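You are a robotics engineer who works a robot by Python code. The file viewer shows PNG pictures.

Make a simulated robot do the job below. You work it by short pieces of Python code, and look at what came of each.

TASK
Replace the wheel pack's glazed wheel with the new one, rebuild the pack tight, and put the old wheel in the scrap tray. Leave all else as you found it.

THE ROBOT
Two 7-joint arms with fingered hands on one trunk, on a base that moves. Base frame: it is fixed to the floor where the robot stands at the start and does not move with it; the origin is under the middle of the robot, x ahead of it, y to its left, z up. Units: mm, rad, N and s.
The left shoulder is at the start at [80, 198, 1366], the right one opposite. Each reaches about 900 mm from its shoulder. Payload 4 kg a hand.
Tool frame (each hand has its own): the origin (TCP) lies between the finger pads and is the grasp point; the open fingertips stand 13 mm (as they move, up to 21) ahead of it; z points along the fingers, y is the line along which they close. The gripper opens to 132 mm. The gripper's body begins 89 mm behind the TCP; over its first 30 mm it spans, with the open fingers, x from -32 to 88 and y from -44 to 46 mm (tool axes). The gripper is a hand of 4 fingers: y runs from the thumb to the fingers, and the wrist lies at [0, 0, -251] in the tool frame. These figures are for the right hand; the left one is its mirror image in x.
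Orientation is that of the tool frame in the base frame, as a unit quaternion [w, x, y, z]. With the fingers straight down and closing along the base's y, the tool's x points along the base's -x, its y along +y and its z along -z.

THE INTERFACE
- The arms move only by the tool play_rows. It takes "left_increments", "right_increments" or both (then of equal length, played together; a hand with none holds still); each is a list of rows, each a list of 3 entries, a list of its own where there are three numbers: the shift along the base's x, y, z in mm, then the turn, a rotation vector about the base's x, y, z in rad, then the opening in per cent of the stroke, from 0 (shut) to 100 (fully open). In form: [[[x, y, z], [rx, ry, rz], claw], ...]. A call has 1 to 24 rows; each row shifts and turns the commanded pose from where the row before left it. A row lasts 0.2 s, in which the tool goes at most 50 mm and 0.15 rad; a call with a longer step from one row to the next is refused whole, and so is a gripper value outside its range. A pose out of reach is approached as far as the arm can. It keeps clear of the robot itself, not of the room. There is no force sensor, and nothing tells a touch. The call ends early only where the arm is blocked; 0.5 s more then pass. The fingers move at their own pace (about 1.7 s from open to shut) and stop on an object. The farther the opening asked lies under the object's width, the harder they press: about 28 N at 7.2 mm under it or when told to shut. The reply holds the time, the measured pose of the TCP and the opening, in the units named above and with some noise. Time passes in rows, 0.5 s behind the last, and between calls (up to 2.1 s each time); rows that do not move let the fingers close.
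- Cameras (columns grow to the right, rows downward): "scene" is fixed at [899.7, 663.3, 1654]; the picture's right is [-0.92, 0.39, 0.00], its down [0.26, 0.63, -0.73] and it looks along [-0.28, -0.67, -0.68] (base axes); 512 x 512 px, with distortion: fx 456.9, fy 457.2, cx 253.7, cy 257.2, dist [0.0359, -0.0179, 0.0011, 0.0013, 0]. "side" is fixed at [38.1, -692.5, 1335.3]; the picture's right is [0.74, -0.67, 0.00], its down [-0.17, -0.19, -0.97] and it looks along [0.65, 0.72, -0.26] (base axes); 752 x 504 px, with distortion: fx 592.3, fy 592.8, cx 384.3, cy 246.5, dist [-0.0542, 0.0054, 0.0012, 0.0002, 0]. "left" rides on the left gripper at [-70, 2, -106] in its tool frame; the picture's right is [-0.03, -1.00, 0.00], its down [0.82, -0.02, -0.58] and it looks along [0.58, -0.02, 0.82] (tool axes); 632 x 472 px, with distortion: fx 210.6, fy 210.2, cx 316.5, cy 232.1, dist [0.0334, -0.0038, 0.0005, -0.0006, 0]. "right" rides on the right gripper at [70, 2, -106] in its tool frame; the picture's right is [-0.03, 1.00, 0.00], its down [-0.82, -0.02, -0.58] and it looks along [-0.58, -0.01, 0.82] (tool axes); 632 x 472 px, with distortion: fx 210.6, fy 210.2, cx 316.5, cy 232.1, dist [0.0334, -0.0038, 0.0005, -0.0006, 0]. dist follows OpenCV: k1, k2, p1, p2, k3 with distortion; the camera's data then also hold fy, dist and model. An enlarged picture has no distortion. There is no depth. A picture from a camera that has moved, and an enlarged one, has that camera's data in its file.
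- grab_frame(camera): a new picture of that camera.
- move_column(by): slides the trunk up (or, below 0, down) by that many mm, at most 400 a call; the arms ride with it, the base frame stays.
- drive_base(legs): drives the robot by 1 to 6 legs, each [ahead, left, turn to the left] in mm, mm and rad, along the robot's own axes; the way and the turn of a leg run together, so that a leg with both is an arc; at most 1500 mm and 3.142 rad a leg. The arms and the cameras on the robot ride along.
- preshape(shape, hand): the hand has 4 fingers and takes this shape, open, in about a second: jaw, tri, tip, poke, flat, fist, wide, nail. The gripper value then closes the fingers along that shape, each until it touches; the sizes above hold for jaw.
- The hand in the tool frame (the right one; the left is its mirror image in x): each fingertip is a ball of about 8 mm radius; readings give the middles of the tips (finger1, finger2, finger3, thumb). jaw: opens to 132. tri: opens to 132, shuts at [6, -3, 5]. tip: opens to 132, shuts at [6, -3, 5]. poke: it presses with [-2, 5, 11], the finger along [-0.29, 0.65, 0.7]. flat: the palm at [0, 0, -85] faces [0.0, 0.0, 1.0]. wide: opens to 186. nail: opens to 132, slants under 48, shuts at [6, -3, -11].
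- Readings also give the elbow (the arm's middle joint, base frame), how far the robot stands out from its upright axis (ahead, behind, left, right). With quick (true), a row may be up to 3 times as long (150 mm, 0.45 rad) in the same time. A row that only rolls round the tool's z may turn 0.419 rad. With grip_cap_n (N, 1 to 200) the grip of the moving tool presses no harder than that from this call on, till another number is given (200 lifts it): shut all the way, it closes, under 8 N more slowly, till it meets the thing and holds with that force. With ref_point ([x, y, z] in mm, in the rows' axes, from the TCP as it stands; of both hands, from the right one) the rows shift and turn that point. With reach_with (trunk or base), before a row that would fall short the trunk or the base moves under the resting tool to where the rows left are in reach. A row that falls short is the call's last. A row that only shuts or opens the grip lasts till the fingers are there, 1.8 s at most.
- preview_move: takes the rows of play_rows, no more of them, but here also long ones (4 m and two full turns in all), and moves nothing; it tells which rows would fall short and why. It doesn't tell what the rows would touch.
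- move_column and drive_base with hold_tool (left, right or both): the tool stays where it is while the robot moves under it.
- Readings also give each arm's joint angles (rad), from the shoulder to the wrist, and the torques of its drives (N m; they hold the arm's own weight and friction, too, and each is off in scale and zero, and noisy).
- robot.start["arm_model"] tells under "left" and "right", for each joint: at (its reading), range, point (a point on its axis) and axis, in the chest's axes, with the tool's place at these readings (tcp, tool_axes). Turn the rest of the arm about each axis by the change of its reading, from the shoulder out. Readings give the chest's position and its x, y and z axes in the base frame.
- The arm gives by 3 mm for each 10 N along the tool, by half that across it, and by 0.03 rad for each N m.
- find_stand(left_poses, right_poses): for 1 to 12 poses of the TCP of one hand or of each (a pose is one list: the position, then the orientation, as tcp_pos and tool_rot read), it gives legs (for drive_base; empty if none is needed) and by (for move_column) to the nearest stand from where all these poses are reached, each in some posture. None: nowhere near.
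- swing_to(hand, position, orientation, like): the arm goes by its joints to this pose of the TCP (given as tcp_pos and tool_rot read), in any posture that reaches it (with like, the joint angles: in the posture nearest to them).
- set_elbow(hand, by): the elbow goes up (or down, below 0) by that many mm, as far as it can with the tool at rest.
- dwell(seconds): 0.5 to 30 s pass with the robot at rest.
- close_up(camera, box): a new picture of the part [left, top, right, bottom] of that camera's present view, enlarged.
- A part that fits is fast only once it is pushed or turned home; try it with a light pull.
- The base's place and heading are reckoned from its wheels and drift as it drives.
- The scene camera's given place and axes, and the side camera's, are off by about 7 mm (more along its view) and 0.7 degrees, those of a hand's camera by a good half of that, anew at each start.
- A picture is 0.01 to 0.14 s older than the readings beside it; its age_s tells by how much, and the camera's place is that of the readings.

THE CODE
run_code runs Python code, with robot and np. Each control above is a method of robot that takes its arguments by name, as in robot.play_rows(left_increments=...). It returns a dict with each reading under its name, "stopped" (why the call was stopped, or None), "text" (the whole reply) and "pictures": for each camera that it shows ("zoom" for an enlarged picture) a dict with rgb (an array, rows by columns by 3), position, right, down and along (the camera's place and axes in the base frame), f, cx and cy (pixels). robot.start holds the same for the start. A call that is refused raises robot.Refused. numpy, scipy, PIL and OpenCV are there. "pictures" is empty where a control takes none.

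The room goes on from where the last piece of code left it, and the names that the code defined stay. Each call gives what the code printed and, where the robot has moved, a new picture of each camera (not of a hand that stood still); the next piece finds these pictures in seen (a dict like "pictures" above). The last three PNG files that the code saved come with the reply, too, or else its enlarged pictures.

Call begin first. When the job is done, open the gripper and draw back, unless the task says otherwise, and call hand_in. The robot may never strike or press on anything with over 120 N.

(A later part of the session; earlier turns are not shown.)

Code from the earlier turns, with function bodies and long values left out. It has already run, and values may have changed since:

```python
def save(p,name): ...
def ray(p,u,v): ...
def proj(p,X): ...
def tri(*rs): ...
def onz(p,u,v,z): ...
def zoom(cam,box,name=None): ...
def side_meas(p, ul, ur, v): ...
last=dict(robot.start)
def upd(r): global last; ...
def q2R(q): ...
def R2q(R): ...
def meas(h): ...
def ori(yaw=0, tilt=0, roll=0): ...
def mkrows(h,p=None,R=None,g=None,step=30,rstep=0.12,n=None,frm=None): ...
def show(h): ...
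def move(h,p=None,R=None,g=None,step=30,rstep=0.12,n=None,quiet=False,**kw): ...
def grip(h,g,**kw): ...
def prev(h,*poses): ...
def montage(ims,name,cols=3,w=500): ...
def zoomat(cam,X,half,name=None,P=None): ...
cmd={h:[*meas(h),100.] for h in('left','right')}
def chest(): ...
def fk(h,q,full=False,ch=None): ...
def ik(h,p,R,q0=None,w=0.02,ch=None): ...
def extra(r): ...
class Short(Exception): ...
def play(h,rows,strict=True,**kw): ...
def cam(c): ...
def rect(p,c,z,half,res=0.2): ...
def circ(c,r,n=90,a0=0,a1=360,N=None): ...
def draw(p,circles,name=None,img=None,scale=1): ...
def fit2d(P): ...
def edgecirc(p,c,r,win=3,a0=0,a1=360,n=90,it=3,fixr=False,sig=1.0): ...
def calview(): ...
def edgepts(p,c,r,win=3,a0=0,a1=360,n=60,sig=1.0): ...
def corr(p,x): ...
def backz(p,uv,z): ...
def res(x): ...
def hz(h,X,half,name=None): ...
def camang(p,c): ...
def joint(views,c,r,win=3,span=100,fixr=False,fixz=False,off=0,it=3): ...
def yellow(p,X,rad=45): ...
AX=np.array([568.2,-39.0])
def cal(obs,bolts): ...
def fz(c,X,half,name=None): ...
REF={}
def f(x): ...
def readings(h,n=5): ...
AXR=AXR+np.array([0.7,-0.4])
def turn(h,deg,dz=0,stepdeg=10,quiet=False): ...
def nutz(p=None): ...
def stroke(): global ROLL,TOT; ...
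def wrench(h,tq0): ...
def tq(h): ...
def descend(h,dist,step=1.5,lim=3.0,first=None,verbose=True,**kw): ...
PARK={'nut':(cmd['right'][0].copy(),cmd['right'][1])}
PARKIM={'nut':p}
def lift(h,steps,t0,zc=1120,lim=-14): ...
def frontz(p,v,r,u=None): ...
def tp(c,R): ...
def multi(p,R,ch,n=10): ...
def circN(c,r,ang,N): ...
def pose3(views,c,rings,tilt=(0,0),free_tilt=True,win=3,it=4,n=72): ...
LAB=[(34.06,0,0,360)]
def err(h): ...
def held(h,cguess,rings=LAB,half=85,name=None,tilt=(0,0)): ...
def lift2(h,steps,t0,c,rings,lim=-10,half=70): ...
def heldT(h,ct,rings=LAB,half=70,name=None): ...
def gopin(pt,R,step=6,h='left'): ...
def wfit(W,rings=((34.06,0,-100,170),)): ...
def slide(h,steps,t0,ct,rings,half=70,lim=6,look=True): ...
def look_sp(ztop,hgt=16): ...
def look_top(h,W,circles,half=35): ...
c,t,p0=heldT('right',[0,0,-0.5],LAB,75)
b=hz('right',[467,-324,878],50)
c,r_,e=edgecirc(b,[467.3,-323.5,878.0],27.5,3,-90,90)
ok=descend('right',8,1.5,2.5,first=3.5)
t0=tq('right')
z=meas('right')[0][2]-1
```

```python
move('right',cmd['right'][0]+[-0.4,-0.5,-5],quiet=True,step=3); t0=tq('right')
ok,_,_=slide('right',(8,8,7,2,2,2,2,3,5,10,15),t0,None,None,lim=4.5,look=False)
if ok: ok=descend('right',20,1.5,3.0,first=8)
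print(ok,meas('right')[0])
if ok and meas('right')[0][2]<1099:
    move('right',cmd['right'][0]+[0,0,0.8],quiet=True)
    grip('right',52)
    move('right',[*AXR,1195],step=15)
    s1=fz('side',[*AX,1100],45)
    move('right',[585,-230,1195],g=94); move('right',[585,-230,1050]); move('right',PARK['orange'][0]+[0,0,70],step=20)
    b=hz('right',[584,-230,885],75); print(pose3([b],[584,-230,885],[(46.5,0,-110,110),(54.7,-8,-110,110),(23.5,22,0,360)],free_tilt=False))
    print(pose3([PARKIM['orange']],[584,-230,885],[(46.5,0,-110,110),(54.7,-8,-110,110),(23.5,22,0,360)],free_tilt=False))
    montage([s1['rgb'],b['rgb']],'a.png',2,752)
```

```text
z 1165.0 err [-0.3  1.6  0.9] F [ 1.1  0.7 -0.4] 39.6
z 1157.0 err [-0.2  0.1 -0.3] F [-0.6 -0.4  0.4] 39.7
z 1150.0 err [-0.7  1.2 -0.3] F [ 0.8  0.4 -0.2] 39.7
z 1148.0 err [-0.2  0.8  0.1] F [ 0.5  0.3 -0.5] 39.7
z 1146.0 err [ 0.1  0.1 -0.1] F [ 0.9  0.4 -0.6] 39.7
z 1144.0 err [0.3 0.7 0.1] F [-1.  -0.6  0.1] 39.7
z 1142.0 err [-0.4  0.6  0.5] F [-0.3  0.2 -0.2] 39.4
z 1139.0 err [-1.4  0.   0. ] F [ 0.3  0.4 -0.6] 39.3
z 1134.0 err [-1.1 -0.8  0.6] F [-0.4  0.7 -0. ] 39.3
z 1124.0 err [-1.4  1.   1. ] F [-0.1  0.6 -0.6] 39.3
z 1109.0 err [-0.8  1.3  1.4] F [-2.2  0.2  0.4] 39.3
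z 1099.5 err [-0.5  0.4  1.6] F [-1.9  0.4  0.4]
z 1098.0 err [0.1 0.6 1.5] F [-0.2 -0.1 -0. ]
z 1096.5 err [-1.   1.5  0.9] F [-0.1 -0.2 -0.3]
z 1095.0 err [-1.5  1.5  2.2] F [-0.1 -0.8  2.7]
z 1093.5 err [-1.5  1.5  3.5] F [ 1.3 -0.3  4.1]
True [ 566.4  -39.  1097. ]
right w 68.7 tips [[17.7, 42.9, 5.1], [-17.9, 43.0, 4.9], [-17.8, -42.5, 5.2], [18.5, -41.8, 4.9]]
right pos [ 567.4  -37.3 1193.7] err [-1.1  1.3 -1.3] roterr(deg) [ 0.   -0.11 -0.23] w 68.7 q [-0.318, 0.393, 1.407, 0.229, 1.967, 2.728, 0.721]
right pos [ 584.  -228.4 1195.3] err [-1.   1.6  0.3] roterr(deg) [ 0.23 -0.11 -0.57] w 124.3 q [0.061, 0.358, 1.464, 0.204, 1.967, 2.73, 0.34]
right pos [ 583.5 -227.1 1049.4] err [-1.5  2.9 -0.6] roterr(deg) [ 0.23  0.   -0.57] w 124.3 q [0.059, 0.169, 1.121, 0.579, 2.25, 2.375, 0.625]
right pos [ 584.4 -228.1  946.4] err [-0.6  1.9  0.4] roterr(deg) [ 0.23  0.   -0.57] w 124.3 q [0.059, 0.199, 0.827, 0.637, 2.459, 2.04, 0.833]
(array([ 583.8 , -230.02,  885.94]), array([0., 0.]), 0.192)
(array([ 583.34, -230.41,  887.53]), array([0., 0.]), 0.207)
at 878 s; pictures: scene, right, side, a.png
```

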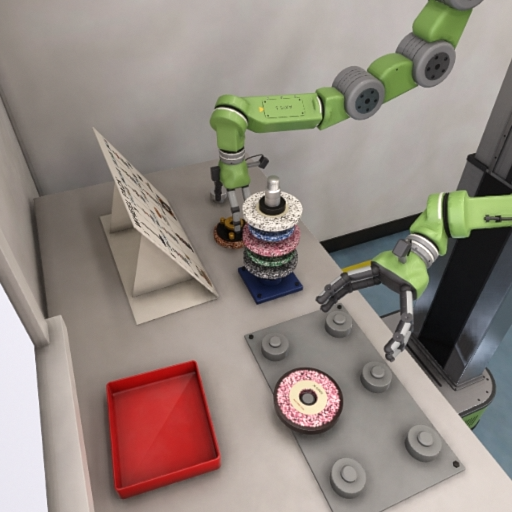

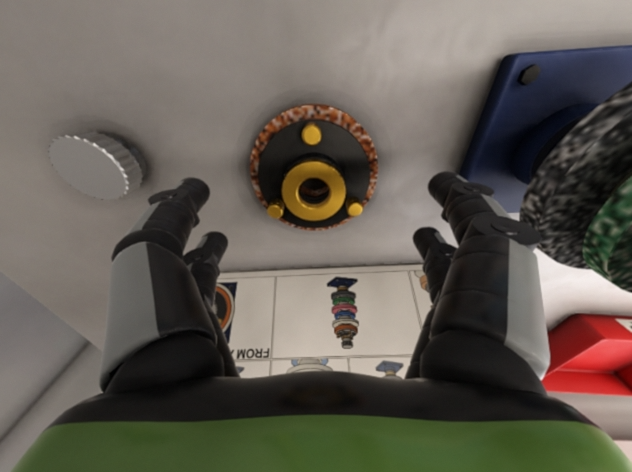

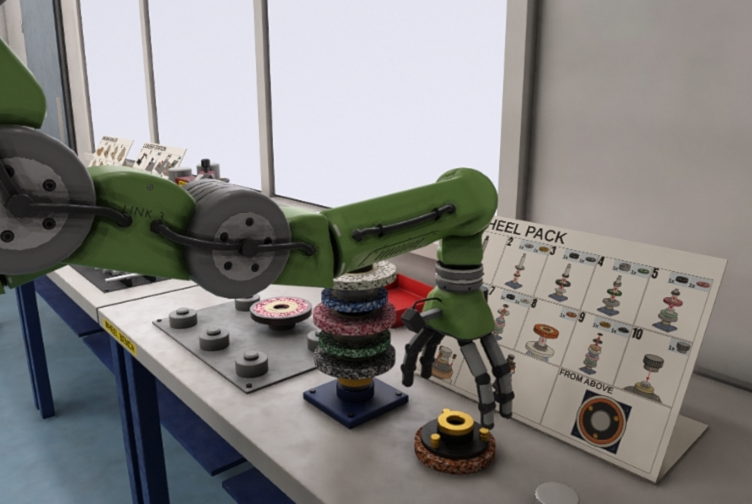

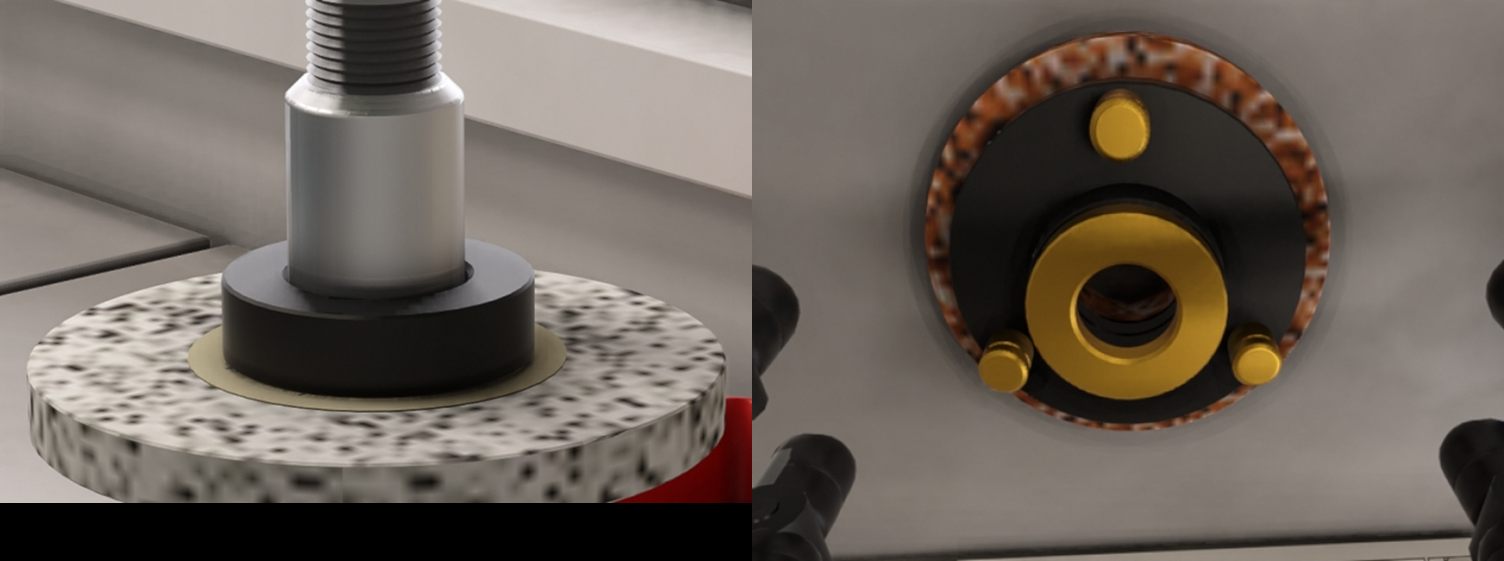

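```python
move('right',[584.7,-232,888],step=12,g=90)
ok=descend('right',11,1.5,2.5,first=5); print(ok); t0=tq('right')
grip('right',60,grip_cap_n=8); grip('right',60,grip_cap_n=200)
move('right',cmd['right'][0]+[0,0,10],step=2); print(wrench('right',t0),last['right_fingertips'])
s0=fz('side',[585,-230,895],60,'b.png')
move('right',cmd['right'][0]+[0,0,30],step=8)
move('right',[585,-232,1050],step=15); move('right',[585,-230,1188],step=15); move('right',[568.2,-40.3,1188],step=15); move('right',[568.2,-40.3,1178],step=4)
z=meas('right')[0][2]
p=look_top('right',[*AX,z+15],[([*AX,z-1],55),([*AX,z-15.5],55),([*AX,z+30.5],23.5),([*AX,z+8.5],46.5)],half=50)
print(z)
```

```text
right pos [ 584.8 -230.8  888.4] err [0.1 1.2 0.4] roterr(deg) [ 0.23 -0.11 -0.57] w 118.4 q [0.066, 0.272, 0.639, 0.613, 2.562, 1.84, 0.93]
z 881.5 err [ 0.6  1.2 -0.1] F [-0.3 -0.1  0.3]
z 880.0 err [0.3 0.  0.4] F [ 0.4 -0.  -0. ]
z 878.5 err [ 1.   1.2 -0.4] F [-0.3 -0.4  0.9]
z 877.0 err [-1.   0.9 -0.2] F [-0.2 -0.4  0.1]
False
right w 101.1 tips [[18.6, 56.2, 6.1], [-17.3, 55.8, 6.1], [-18.1, -58.7, 5.0], [18.9, -58.2, 5.9]]
right w 98.1 tips [[18.0, 54.7, 6.3], [-17.5, 55.0, 6.3], [-17.7, -56.7, 5.1], [19.3, -57.2, 6.1]]
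right pos [ 585.1 -230.   887.6] err [0.4 2.  0.6] roterr(deg) [ 0.11 -0.11 -0.46] w 97.2 q [0.065, 0.269, 0.639, 0.62, 2.56, 1.843, 0.929]
[ 0.92  0.55 -9.43] [[18.0, 54.7, 6.3], [-17.5, 55.0, 6.3], [-17.7, -56.7, 5.1], [19.3, -57.2, 6.1]]
right pos [ 585.7 -230.   918.4] err [1.  2.  1.4] roterr(deg) [ 0.11 -0.11 -0.46] w 97.2 q [0.065, 0.225, 0.731, 0.649, 2.506, 1.953, 0.874]
right pos [ 586.4 -229.7 1050.9] err [1.4 2.3 0.9] roterr(deg) [ 0.11 -0.11 -0.46] w 97.2 q [0.066, 0.173, 1.094, 0.609, 2.243, 2.388, 0.611]
right pos [ 583.4 -226.8 1189.7] err [-1.6  3.2  1.7] roterr(deg) [ 0.11 -0.11 -0.46] w 97.2 q [0.061, 0.323, 1.452, 0.253, 1.965, 2.733, 0.339]
right pos [ 568.2  -38.3 1188.4] err [-0.   2.   0.4] roterr(deg) [ 0.11 -0.11 -0.46] w 97.2 q [-0.316, 0.354, 1.351, 0.342, 1.908, 2.796, 0.66]
right pos [ 567.1  -39.4 1178.2] err [-1.1  0.9  0.2] roterr(deg) [ 0.   -0.11 -0.46] w 97.2 q [-0.316, 0.333, 1.36, 0.332, 1.976, 2.719, 0.728]
1178.2
at 899 s; pictures: scene, right, side, b.png, a.png
```

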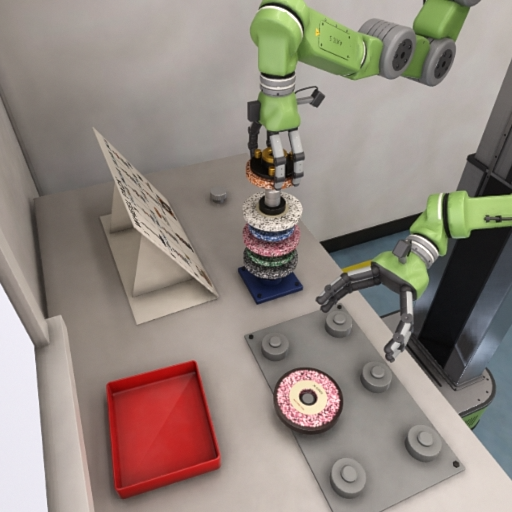

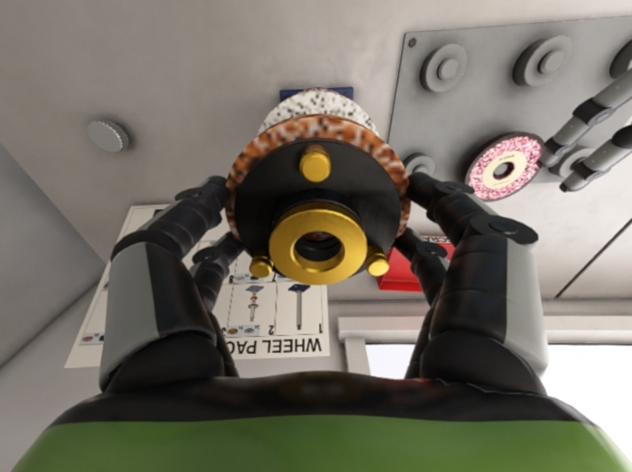

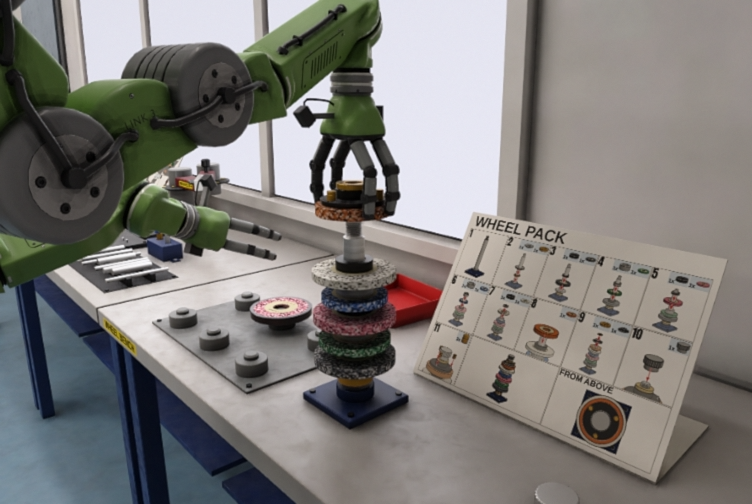

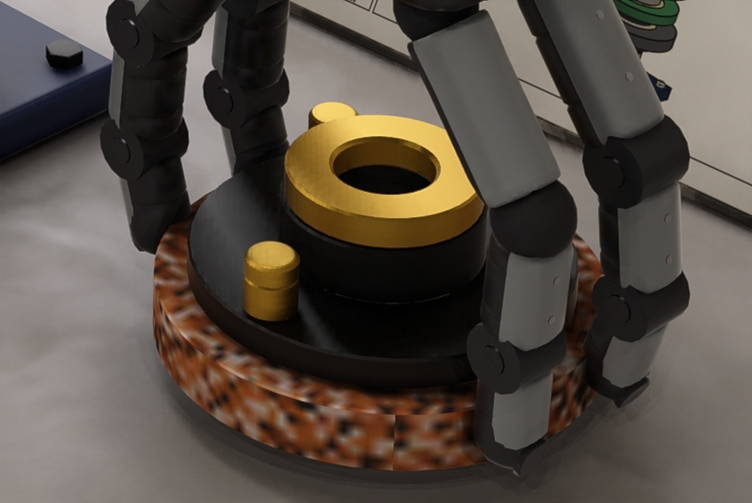

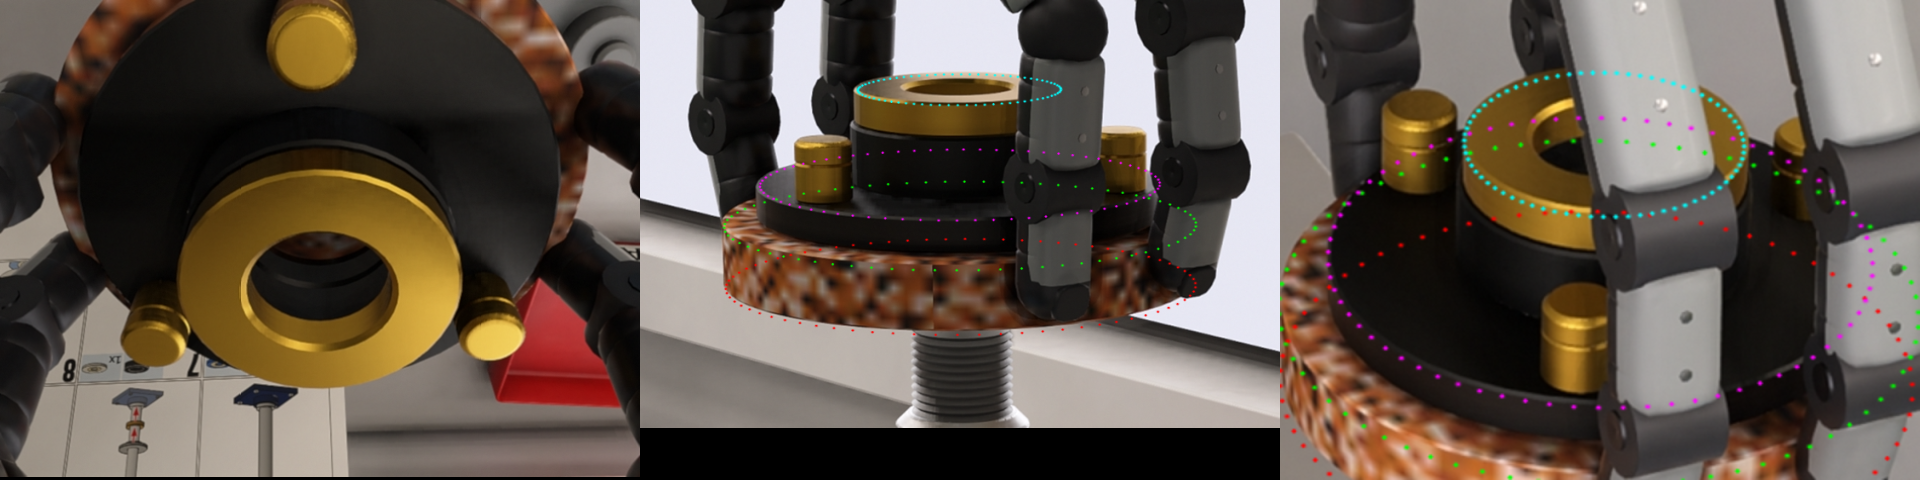

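```python
move('right',cmd['right'][0]+[0.3,-0.1,-5],quiet=True,step=3); t0=tq('right')
ok,_,_=slide('right',(8,8,7,2,2,2,2,3,3),t0,None,None,lim=5,look=False)
ims=[fz('side',[*AX,1145],45)['rgb']]
for k in range(5):
    if not ok: break
    ok,_,_=slide('right',(1.5,1.5),t0,None,None,lim=5,look=False); ims.append(fz('side',[*AX,1145],45)['rgb'])
montage(ims,'a.png',3,620)
```

```text
z 1165.0 err [0.2 1.  0.6] F [ 0.1 -0.1  0.1] 97.1
z 1157.0 err [-0.2  1.7  0.7] F [0.7 0.3 0.1] 97.1
z 1150.0 err [-2.1  1.4  0.4] F [-0.6 -0.2  0.1] 97.2
z 1148.0 err [-0.5  2.   1.2] F [ 1.4  0.7 -0.4] 97.3
z 1146.0 err [-1.8 -0.3  0.9] F [-0.   0.  -0.2] 97.1
z 1144.0 err [-1.2  1.4  1.2] F [ 1.   0.7 -0.4] 97.3
z 1142.0 err [-0.4  1.7  0.5] F [ 0.8  0.6 -0.6] 97.0
z 1139.0 err [-1.6  1.1  0.3] F [ 1.1  0.5 -0.5] 97.0
z 1136.0 err [-0.4  2.1  0. ] F [ 0.5  0.4 -0.6] 97.0
z 1134.5 err [-1.3  1.2  0.6] F [0.7 1.5 0.8] 97.0
z 1133.0 err [ 0.2  1.7 -0.1] F [ 1.3  0.8 -0.5] 97.0
z 1131.5 err [-0.7  1.2  0.9] F [ 1.4  1.5 -0. ] 97.0
z 1130.0 err [-1.4  1.7 -0.2] F [ 1.4  1.1 -0.4] 97.0
z 1128.5 err [0.1 2.1 1.6] F [ 0.8  0.4 -0.5] 97.0
z 1127.0 err [-0.5  1.8  0.4] F [-0.   0.1 -0.7] 97.5
z 1125.5 err [-0.7  1.6  1.4] F [2.3 1.6 0.1] 97.3
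z 1124.0 err [-1.7  2.4  1.2] F [1.5 0.3 0.8] 97.3
z 1122.5 err [-2.   1.1  0.8] F [ 1.8  1.7 -0.1] 97.3
z 1121.0 err [-1.   2.3  0.4] F [2.4 2.1 0.7] 97.3
at 914 s; pictures: scene, right, side, a.png
```

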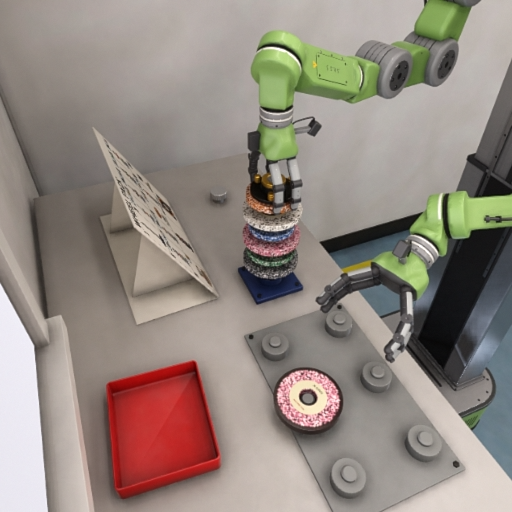

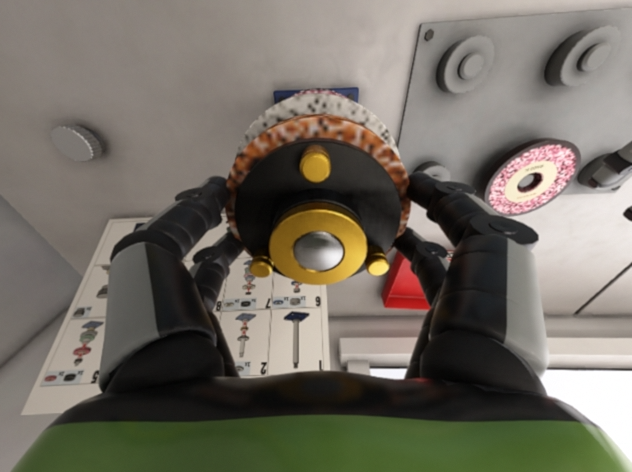

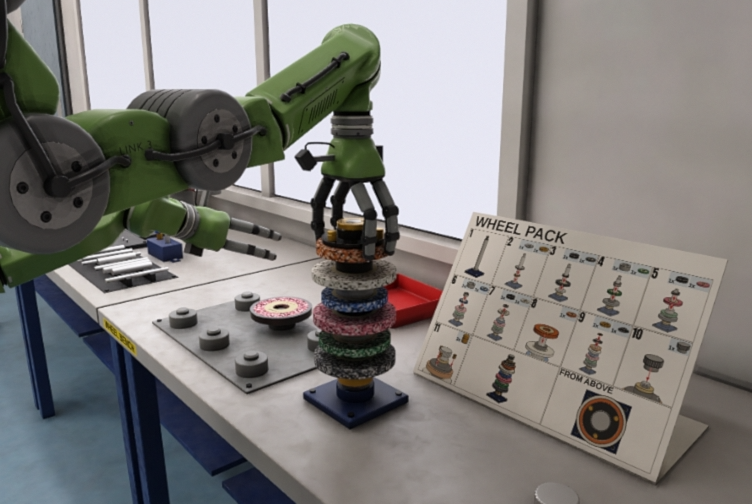

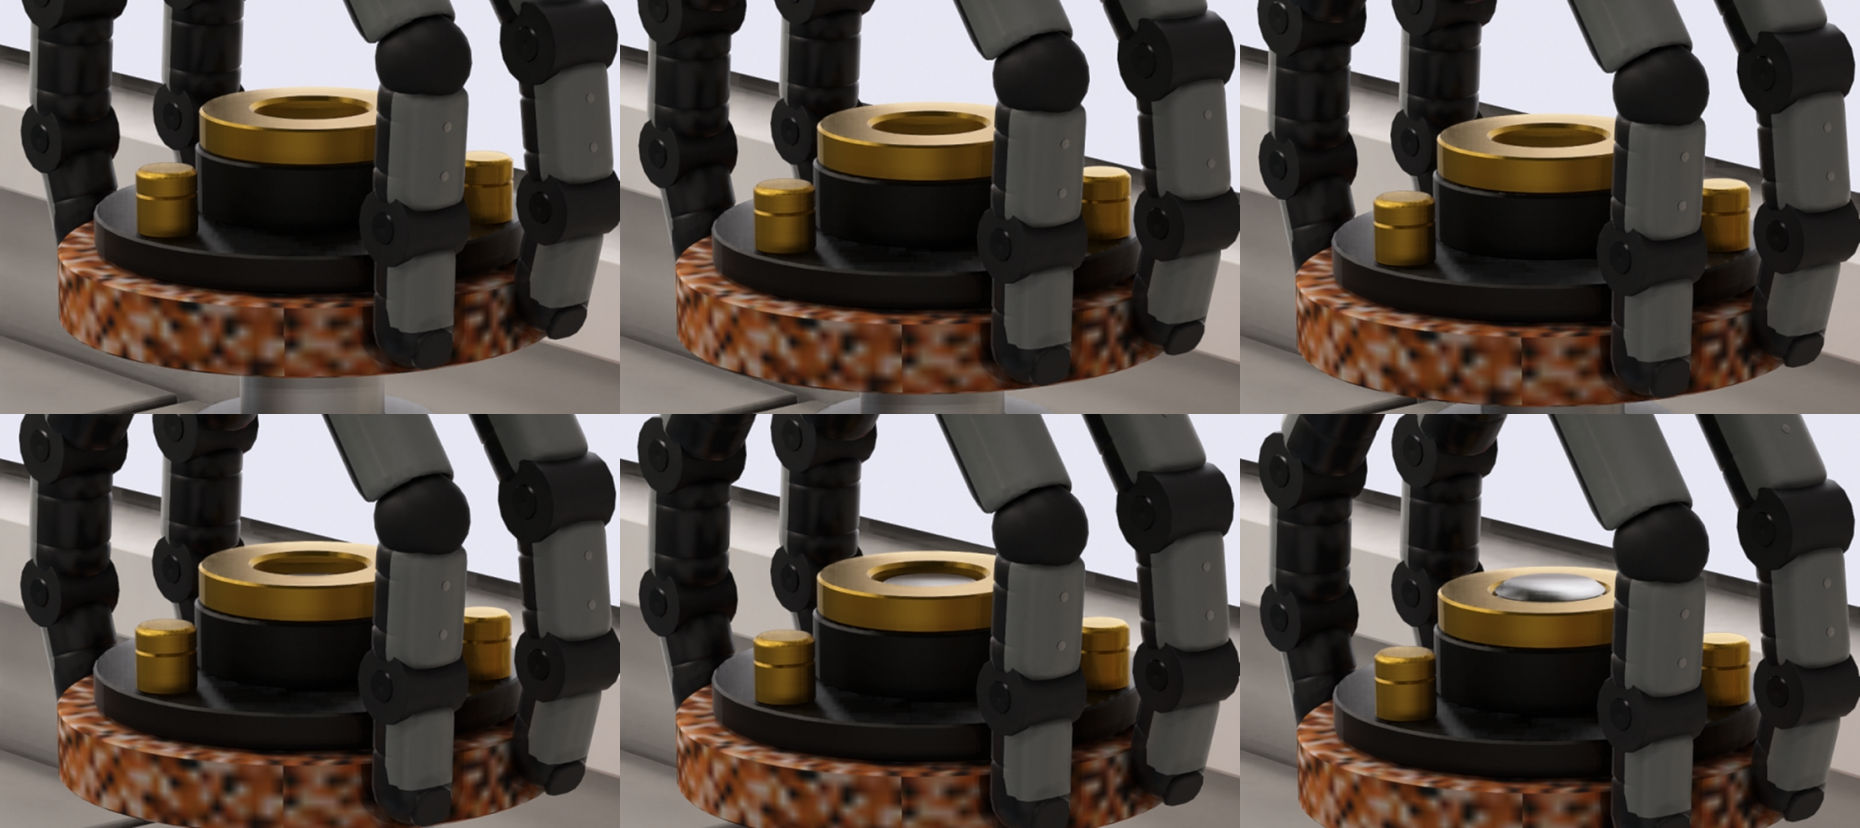

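```python
ok=descend('right',17,1.5,7.0,first=5); print(ok,meas('right')[0])
if ok and meas('right')[0][2]<1114:
    grip('right',92)
    move('right',[*AXR,1195],step=12)
    s1=fz('side',[*AX,1130],60)
    move('right',[585,-230,1195],g=45); move('right',[575,-350,1110],ori(0,0,45)); move('right',[570,-400,1000],ori(0,0,90)); move('right',[570,-401,935],step=20)
    b=hz('right',[568,-400,890],50); print(edgecirc(b,[568,-401,894],23.9,3),edgecirc(PARKIM['nut'],[568,-401,894],23.9,3),PARK['nut'][0])
    montage([s1['rgb'],REF['side_top']['rgb'],b['rgb']],'a.png',3,640)
```

```text
z 1114.5 err [-1.2  2.1  2. ] F [0.8 0.2 0.6]
z 1113.0 err [-0.9  0.4  0.9] F [-0.3 -0.9 -1. ]
z 1111.5 err [-0.9  1.9  0.6] F [-2.5 -2.4 -0.3]
z 1110.0 err [-1.4  1.3  1.5] F [ 0.3 -0.8  2.2]
z 1108.5 err [-1.3  1.3  2.7] F [-0.6 -1.1  5.1]
z 1107.0 err [-1.4  1.3  4.1] F [ 0.1 -0.4  9.3]
True [ 567.1  -39.1 1111.1]
right w 121.7 tips [[18.2, 68.8, 6.2], [-17.9, 67.1, 6.2], [-18.1, -69.5, 4.1], [18.2, -68.7, 4.7]]
right pos [ 567.3  -37.4 1195.2] err [-1.2  1.2  0.2] roterr(deg) [ 0.    0.   -0.46] w 122.1 q [-0.318, 0.391, 1.396, 0.241, 1.958, 2.738, 0.71]
right pos [ 584.2 -230.9 1193.7] err [-0.8 -0.9 -1.3] roterr(deg) [ 0.34  0.   -0.34] w 57.2 q [0.066, 0.349, 1.485, 0.178, 2.004, 2.691, 0.372]
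right pos [ 574.3 -348.7 1111.4] err [-0.7  1.3  1.4] roterr(deg) [-0.04  0.11 -0.69] w 58.9 q [0.297, 0.278, 1.319, 0.281, 2.231, 2.402, -0.41]
right pos [ 568.8 -399.4 1000.9] err [-1.2  0.6  0.9] roterr(deg) [ 0.32  0.32 -0.81] w 58.9 q [0.393, 0.302, 1.059, 0.291, 2.464, 2.037, -1.061]
right pos [ 570.3 -399.1  936.4] err [0.3 1.9 1.4] roterr(deg) [ 0.08 -0.08 -0.32] w 58.9 q [0.393, 0.335, 0.86, 0.333, 2.559, 1.852, -0.974]
(array([ 567.16, -399.25,  894.  ]), np.float64(22.99593402498065), 0.06916624924410364) (array([ 566.71, -399.64,  894.  ]), np.float64(22.717196591701832), 0.07011391735143846) [ 570.   -400.    887.11]
at 930 s; pictures: scene, right, side, a.png
```

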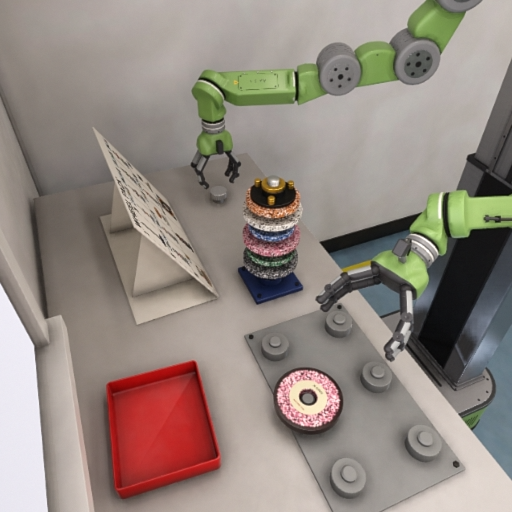

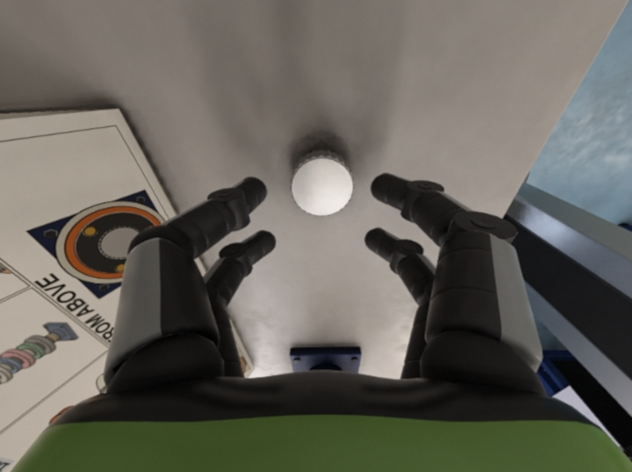

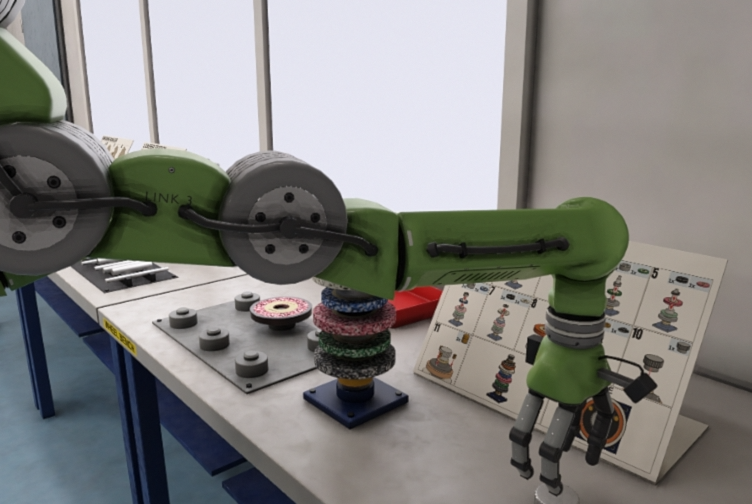

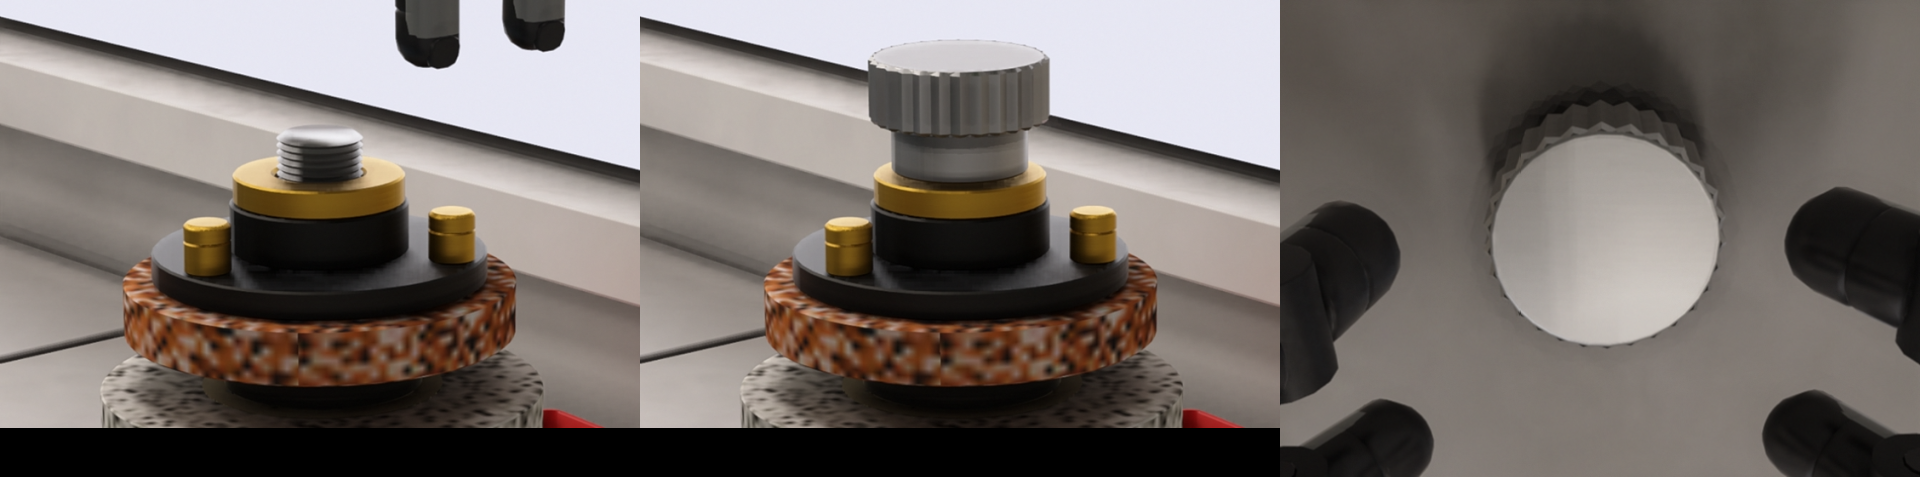

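```python
move('right',[567.6,-400.8,900],step=10); move('right',[567.6,-400.8,887.5],step=5); t0=tq('right')
grip('right',0,grip_cap_n=8); grip('right',0,grip_cap_n=200)
move('right',cmd['right'][0]+[0,0,20],step=5); print(wrench('right',t0))
move('right',[570,-380,1100],step=25); move('right',[590,-230,1200],step=25); move('right',[568,-40.3,1200],step=20)
turn('right',95,stepdeg=15); ROLL=185
move('right',[568,-40.3,1188],step=4)
z=meas('right')[0][2]
p=look_top('right',[*AX,z-10],[([*AX,z+5.3],24),([*AX,z-26],19)],half=35); print(z,nutz()[0])
```

```text
right pos [ 568.5 -398.3  901.2] err [0.9 2.5 1.2] roterr(deg) [ 0.08 -0.08 -0.32] w 58.9 q [0.393, 0.368, 0.745, 0.339, 2.606, 1.749, -0.927]
right pos [ 567.4 -398.6  889.9] err [-0.2  2.2  2.4] roterr(deg) [ 0.24  0.08 -0.32] w 58.9 q [0.393, 0.389, 0.696, 0.339, 2.625, 1.707, -0.909]
right w 34.3 tips [[17.9, 25.5, 5.2], [-18.5, 23.8, 4.8], [-19.1, -23.4, 6.3], [18.1, -25.9, 5.5]]
right w 32.0 tips [[18.2, 23.9, 5.3], [-18.1, 20.8, 3.8], [-17.8, -21.3, 4.8], [18.3, -23.9, 5.0]]
right pos [ 567.8 -399.6  908.9] err [0.2 1.2 1.4] roterr(deg) [ 0.24 -0.08 -0.32] w 31.7 q [0.393, 0.351, 0.775, 0.349, 2.594, 1.777, -0.939]
[ 0.26  0.14 -3.13]
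right pos [ 569.9 -377.6 1102.1] err [-0.1  2.4  2.1] roterr(deg) [ 0.24 -0.24 -0.32] w 31.7 q [0.356, 0.293, 1.292, 0.284, 2.253, 2.377, -1.243]
right pos [ 588.9 -227.7 1202. ] err [-1.1  2.3  2. ] roterr(deg) [ 0.24 -0.08 -0.32] w 32.1 q [0.061, 0.41, 1.466, 0.143, 1.984, 2.712, -1.213]
right pos [ 566.6  -37.  1200.3] err [-1.4  3.3  0.3] roterr(deg) [ 0.16 -0.16 -0.32] w 32.1 q [-0.318, 0.415, 1.4, 0.234, 1.897, 2.806, -0.922]
turn 95 err [-1.1  3.3  0.5] [-0.01  0.23 -0.64] tq [0.38, 17.43, 13.25, 8.53, 0.11, -0.14, 0.04] q7 -2.501 tips [ 18.2  23.9   5.3 -18.1  20.8   3.8 -18.5 -19.8   3.5  19.3 -21.2   3.2]
right pos [ 567.8  -36.  1190. ] err [-0.2  4.3  2. ] roterr(deg) [-0.01  0.23 -0.76] w 32.3 q [-0.318, 0.414, 1.424, 0.175, 1.988, 2.704, -2.48]
1190.0 1156.1999999999844
at 947 s; pictures: scene, right, side, a.png
```

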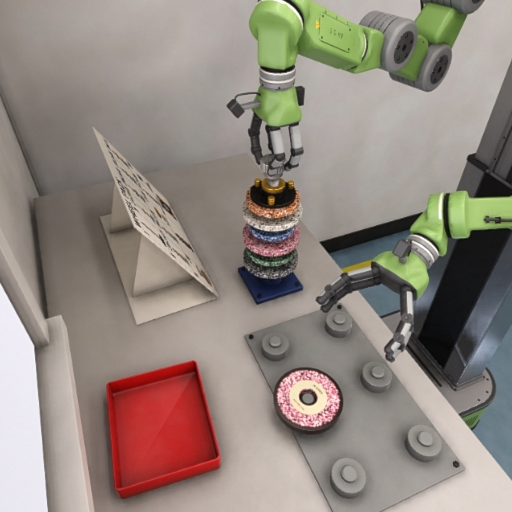

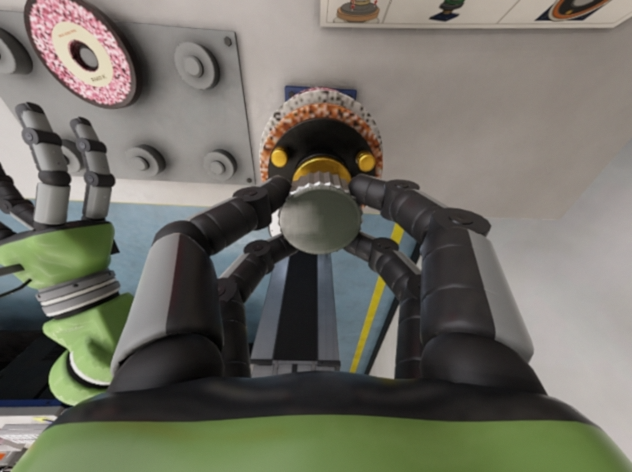

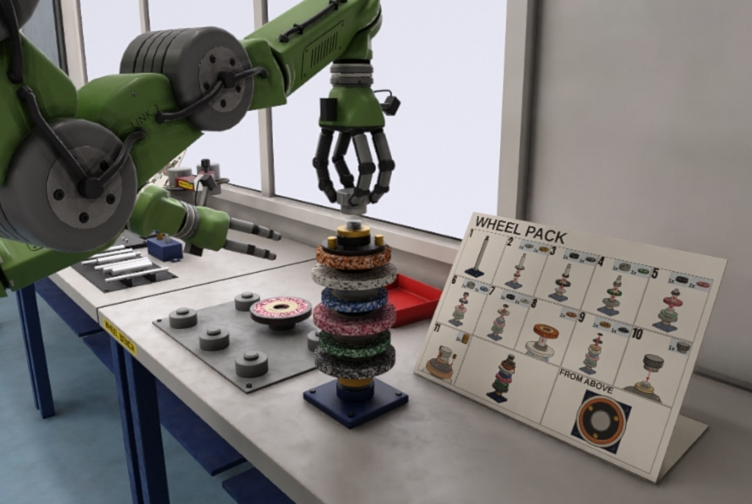

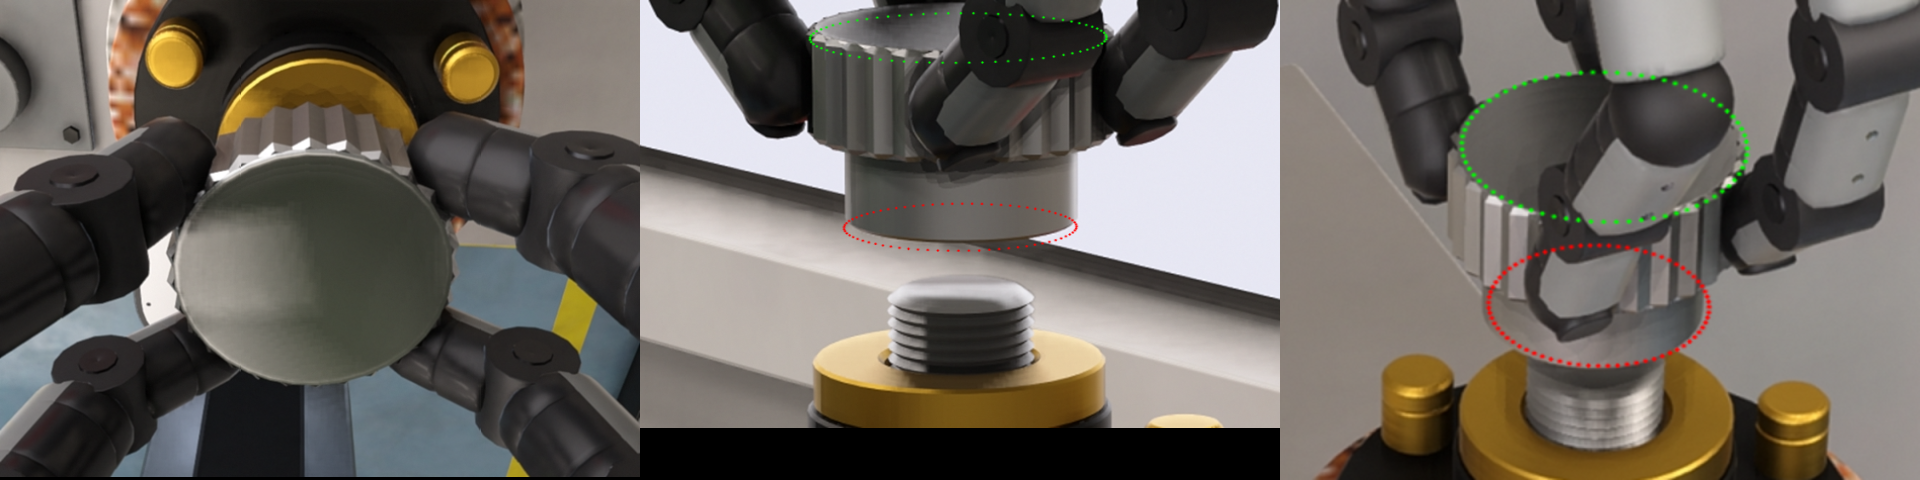

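```python
move('right',cmd['right'][0]+[-1.3,-1.4,-8],step=4)
zb=nutz()[0]; print(zb)
z=zb-0.9
p=look_top('right',[*AX,z+16],[([*AX,z+31.5],24),([*AX,z+.5],19)],half=35)
ph=hz('right',[*AX,1170],60); print(pose3([ph],[566.5,-39,z+31.5],[(23,0,0,360)],free_tilt=False),pose3([ph],[566.5,-39,1120],[(46.5,0,-50,50)],free_tilt=False))
```

```text
right pos [ 565.4  -40.3 1180.8] err [-1.3  1.4  0.8] roterr(deg) [-0.01  0.23 -0.76] w 32.1 q [-0.316, 0.38, 1.426, 0.202, 2.0, 2.691, -2.471]
1156.8999999999837
(array([ 568.59,  -37.39, 1190.29]), array([0., 0.]), 0.167) (array([ 565.48,  -38.16, 1107.26]), array([0., 0.]), 0.17)
at 948 s; pictures: scene, right, side, a.png
```

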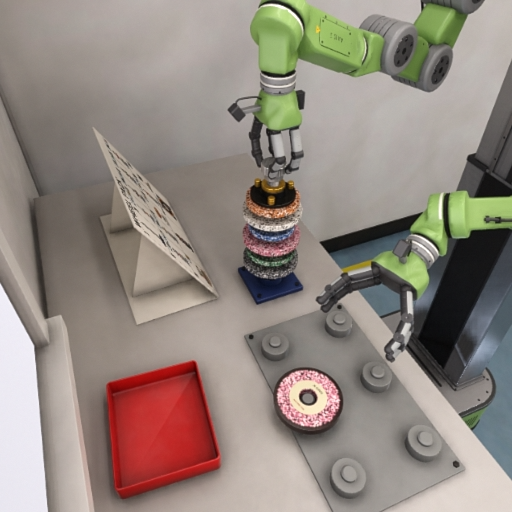

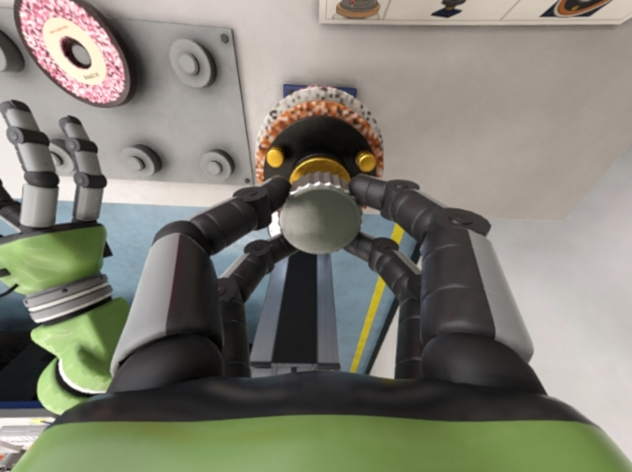

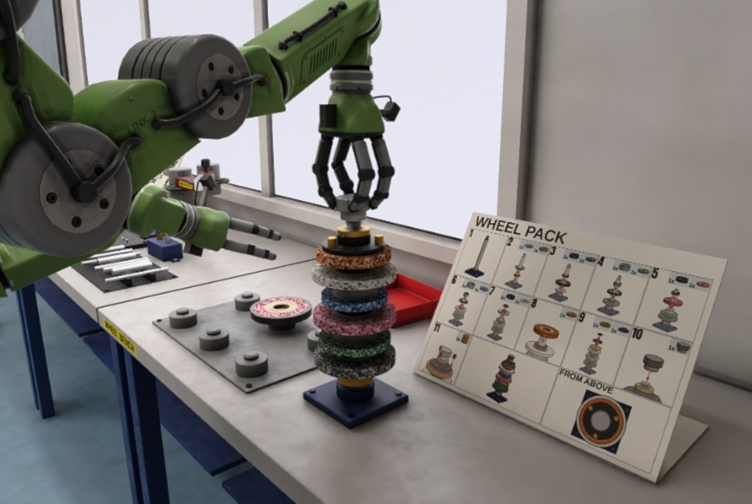

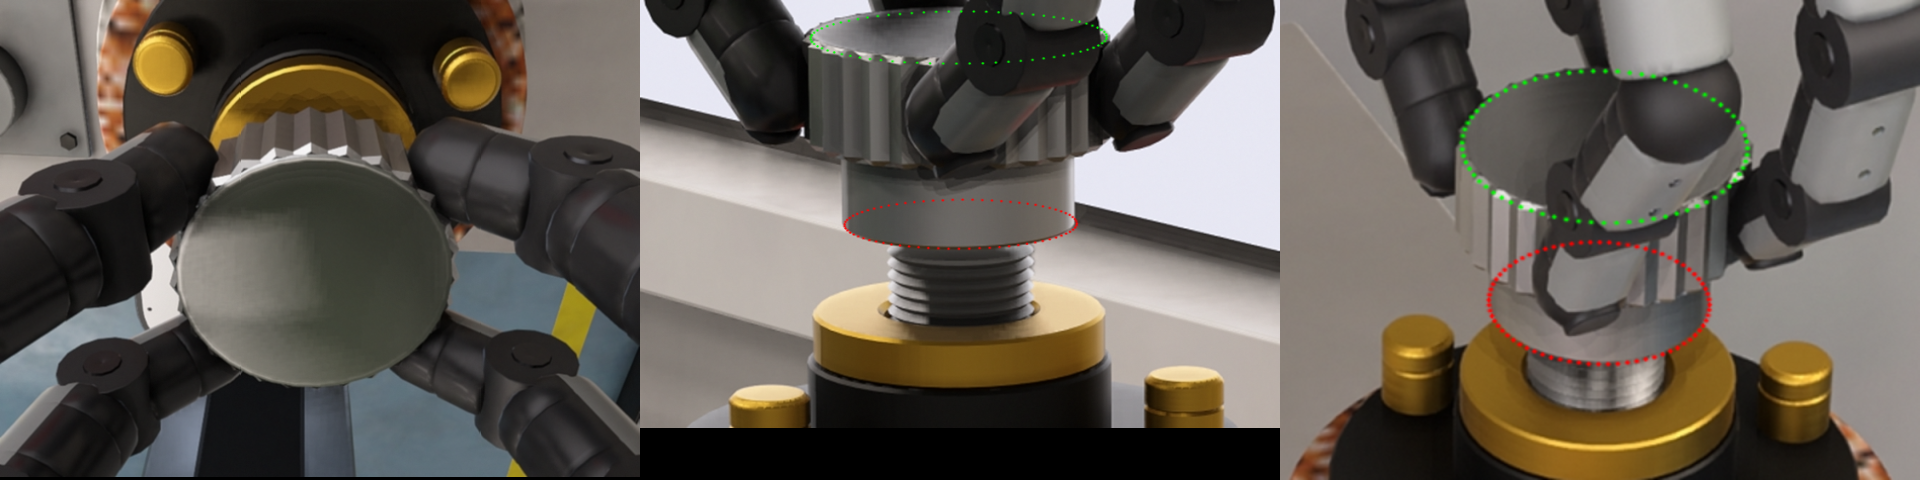

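```python
move('right',cmd['right'][0]+[0.3,-0.1,-0.8],quiet=True); t0=tq('right'); print(nutz()[0])
for i in range(9):
    move('right',cmd['right'][0]+[0,0,-1.0],quiet=True); F=wrench('right',t0); print(cmd['right'][0][2],F.round(1),nutz()[0])
    if F[2]>4: break
ims=[nutz()[1]['rgb']]
for i in range(5):
    turn('right',-30,dz=-30/180); ROLL-=30; z_,p=nutz(); print(ROLL,z_,wrench('right',t0).round(1)); ims.append(p['rgb'])
montage(ims,'a.png',3,600)
```

```text
1155.9999999999845
1178.1999999999998 [-0.2 -0.2  0.4] 1155.1999999999853
1177.1999999999998 [-0.6 -0.3 -0.2] 1153.7999999999865
1176.1999999999998 [-0.2 -0.4  0.4] 1152.8999999999874
1175.1999999999998 [-1.  -0.9 -0.4] 1151.8999999999883
1174.1999999999998 [-1.  -0.7  1.5] 1151.8999999999883
1173.1999999999998 [ 0.1 -0.4  4.1] 1151.8999999999883
turn -30 err [-0.6   3.1   2.77] [-0.04  0.36 -0.54] tq [0.22, 14.51, 11.2, 6.33, -0.04, -0.02, 0.0] q7 -2.021 tips [ 18.2  23.9   5.3 -18.1  20.8   3.8 -18.3 -19.9   4.4  19.3 -21.2   3.2]
155 1151.6999999999884 [2.  0.7 5. ]
turn -30 err [0.9  3.7  3.73] [ 0.16  0.3  -0.54] tq [0.96, 13.53, 10.55, 6.38, -0.38, 0.05, 0.07] q7 -1.457 tips [ 18.2  24.4   4.  -18.1  20.8   3.8 -17.5 -19.9   4.7  19.3 -21.2   3.2]
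125 1151.5999999999885 [4.6 3.  5.2]
turn -30 err [1.4 4.  3.6] [ 0.25 -0.23 -0.54] tq [0.45, 11.81, 9.17, 5.84, 0.16, 0.38, 0.09] q7 -0.941 tips [ 18.2  24.4   4.  -18.1  20.8   3.8 -17.3 -20.7   5.3  18.7 -22.6   4.3]
95 1151.3999999999887 [4.7 1.  8.4]
turn -30 err [0.9  3.5  3.87] [ 0.32 -0.07 -0.48] tq [0.16, 12.69, 10.89, 5.84, -0.09, 0.42, 0.09] q7 -0.396 tips [ 18.2  24.4   4.  -18.1  20.8   3.8 -17.3 -20.7   5.3  18.7 -22.6   4.3]
65 1151.199999999989 [7.2 2.6 5. ]
turn -30 err [1.8  2.4  1.73] [ 0.1  -0.33 -0.56] tq [-0.09, 11.92, 9.62, 4.66, 0.47, 1.06, 0.07] q7 0.152 tips [ 18.2  24.4   4.  -18.1  20.8   3.8 -17.3 -20.7   5.3  18.7 -22.6   4.3]
35 1151.099999999989 [9.5 1.4 6.6]
at 958 s; pictures: scene, right, side, a.png
```

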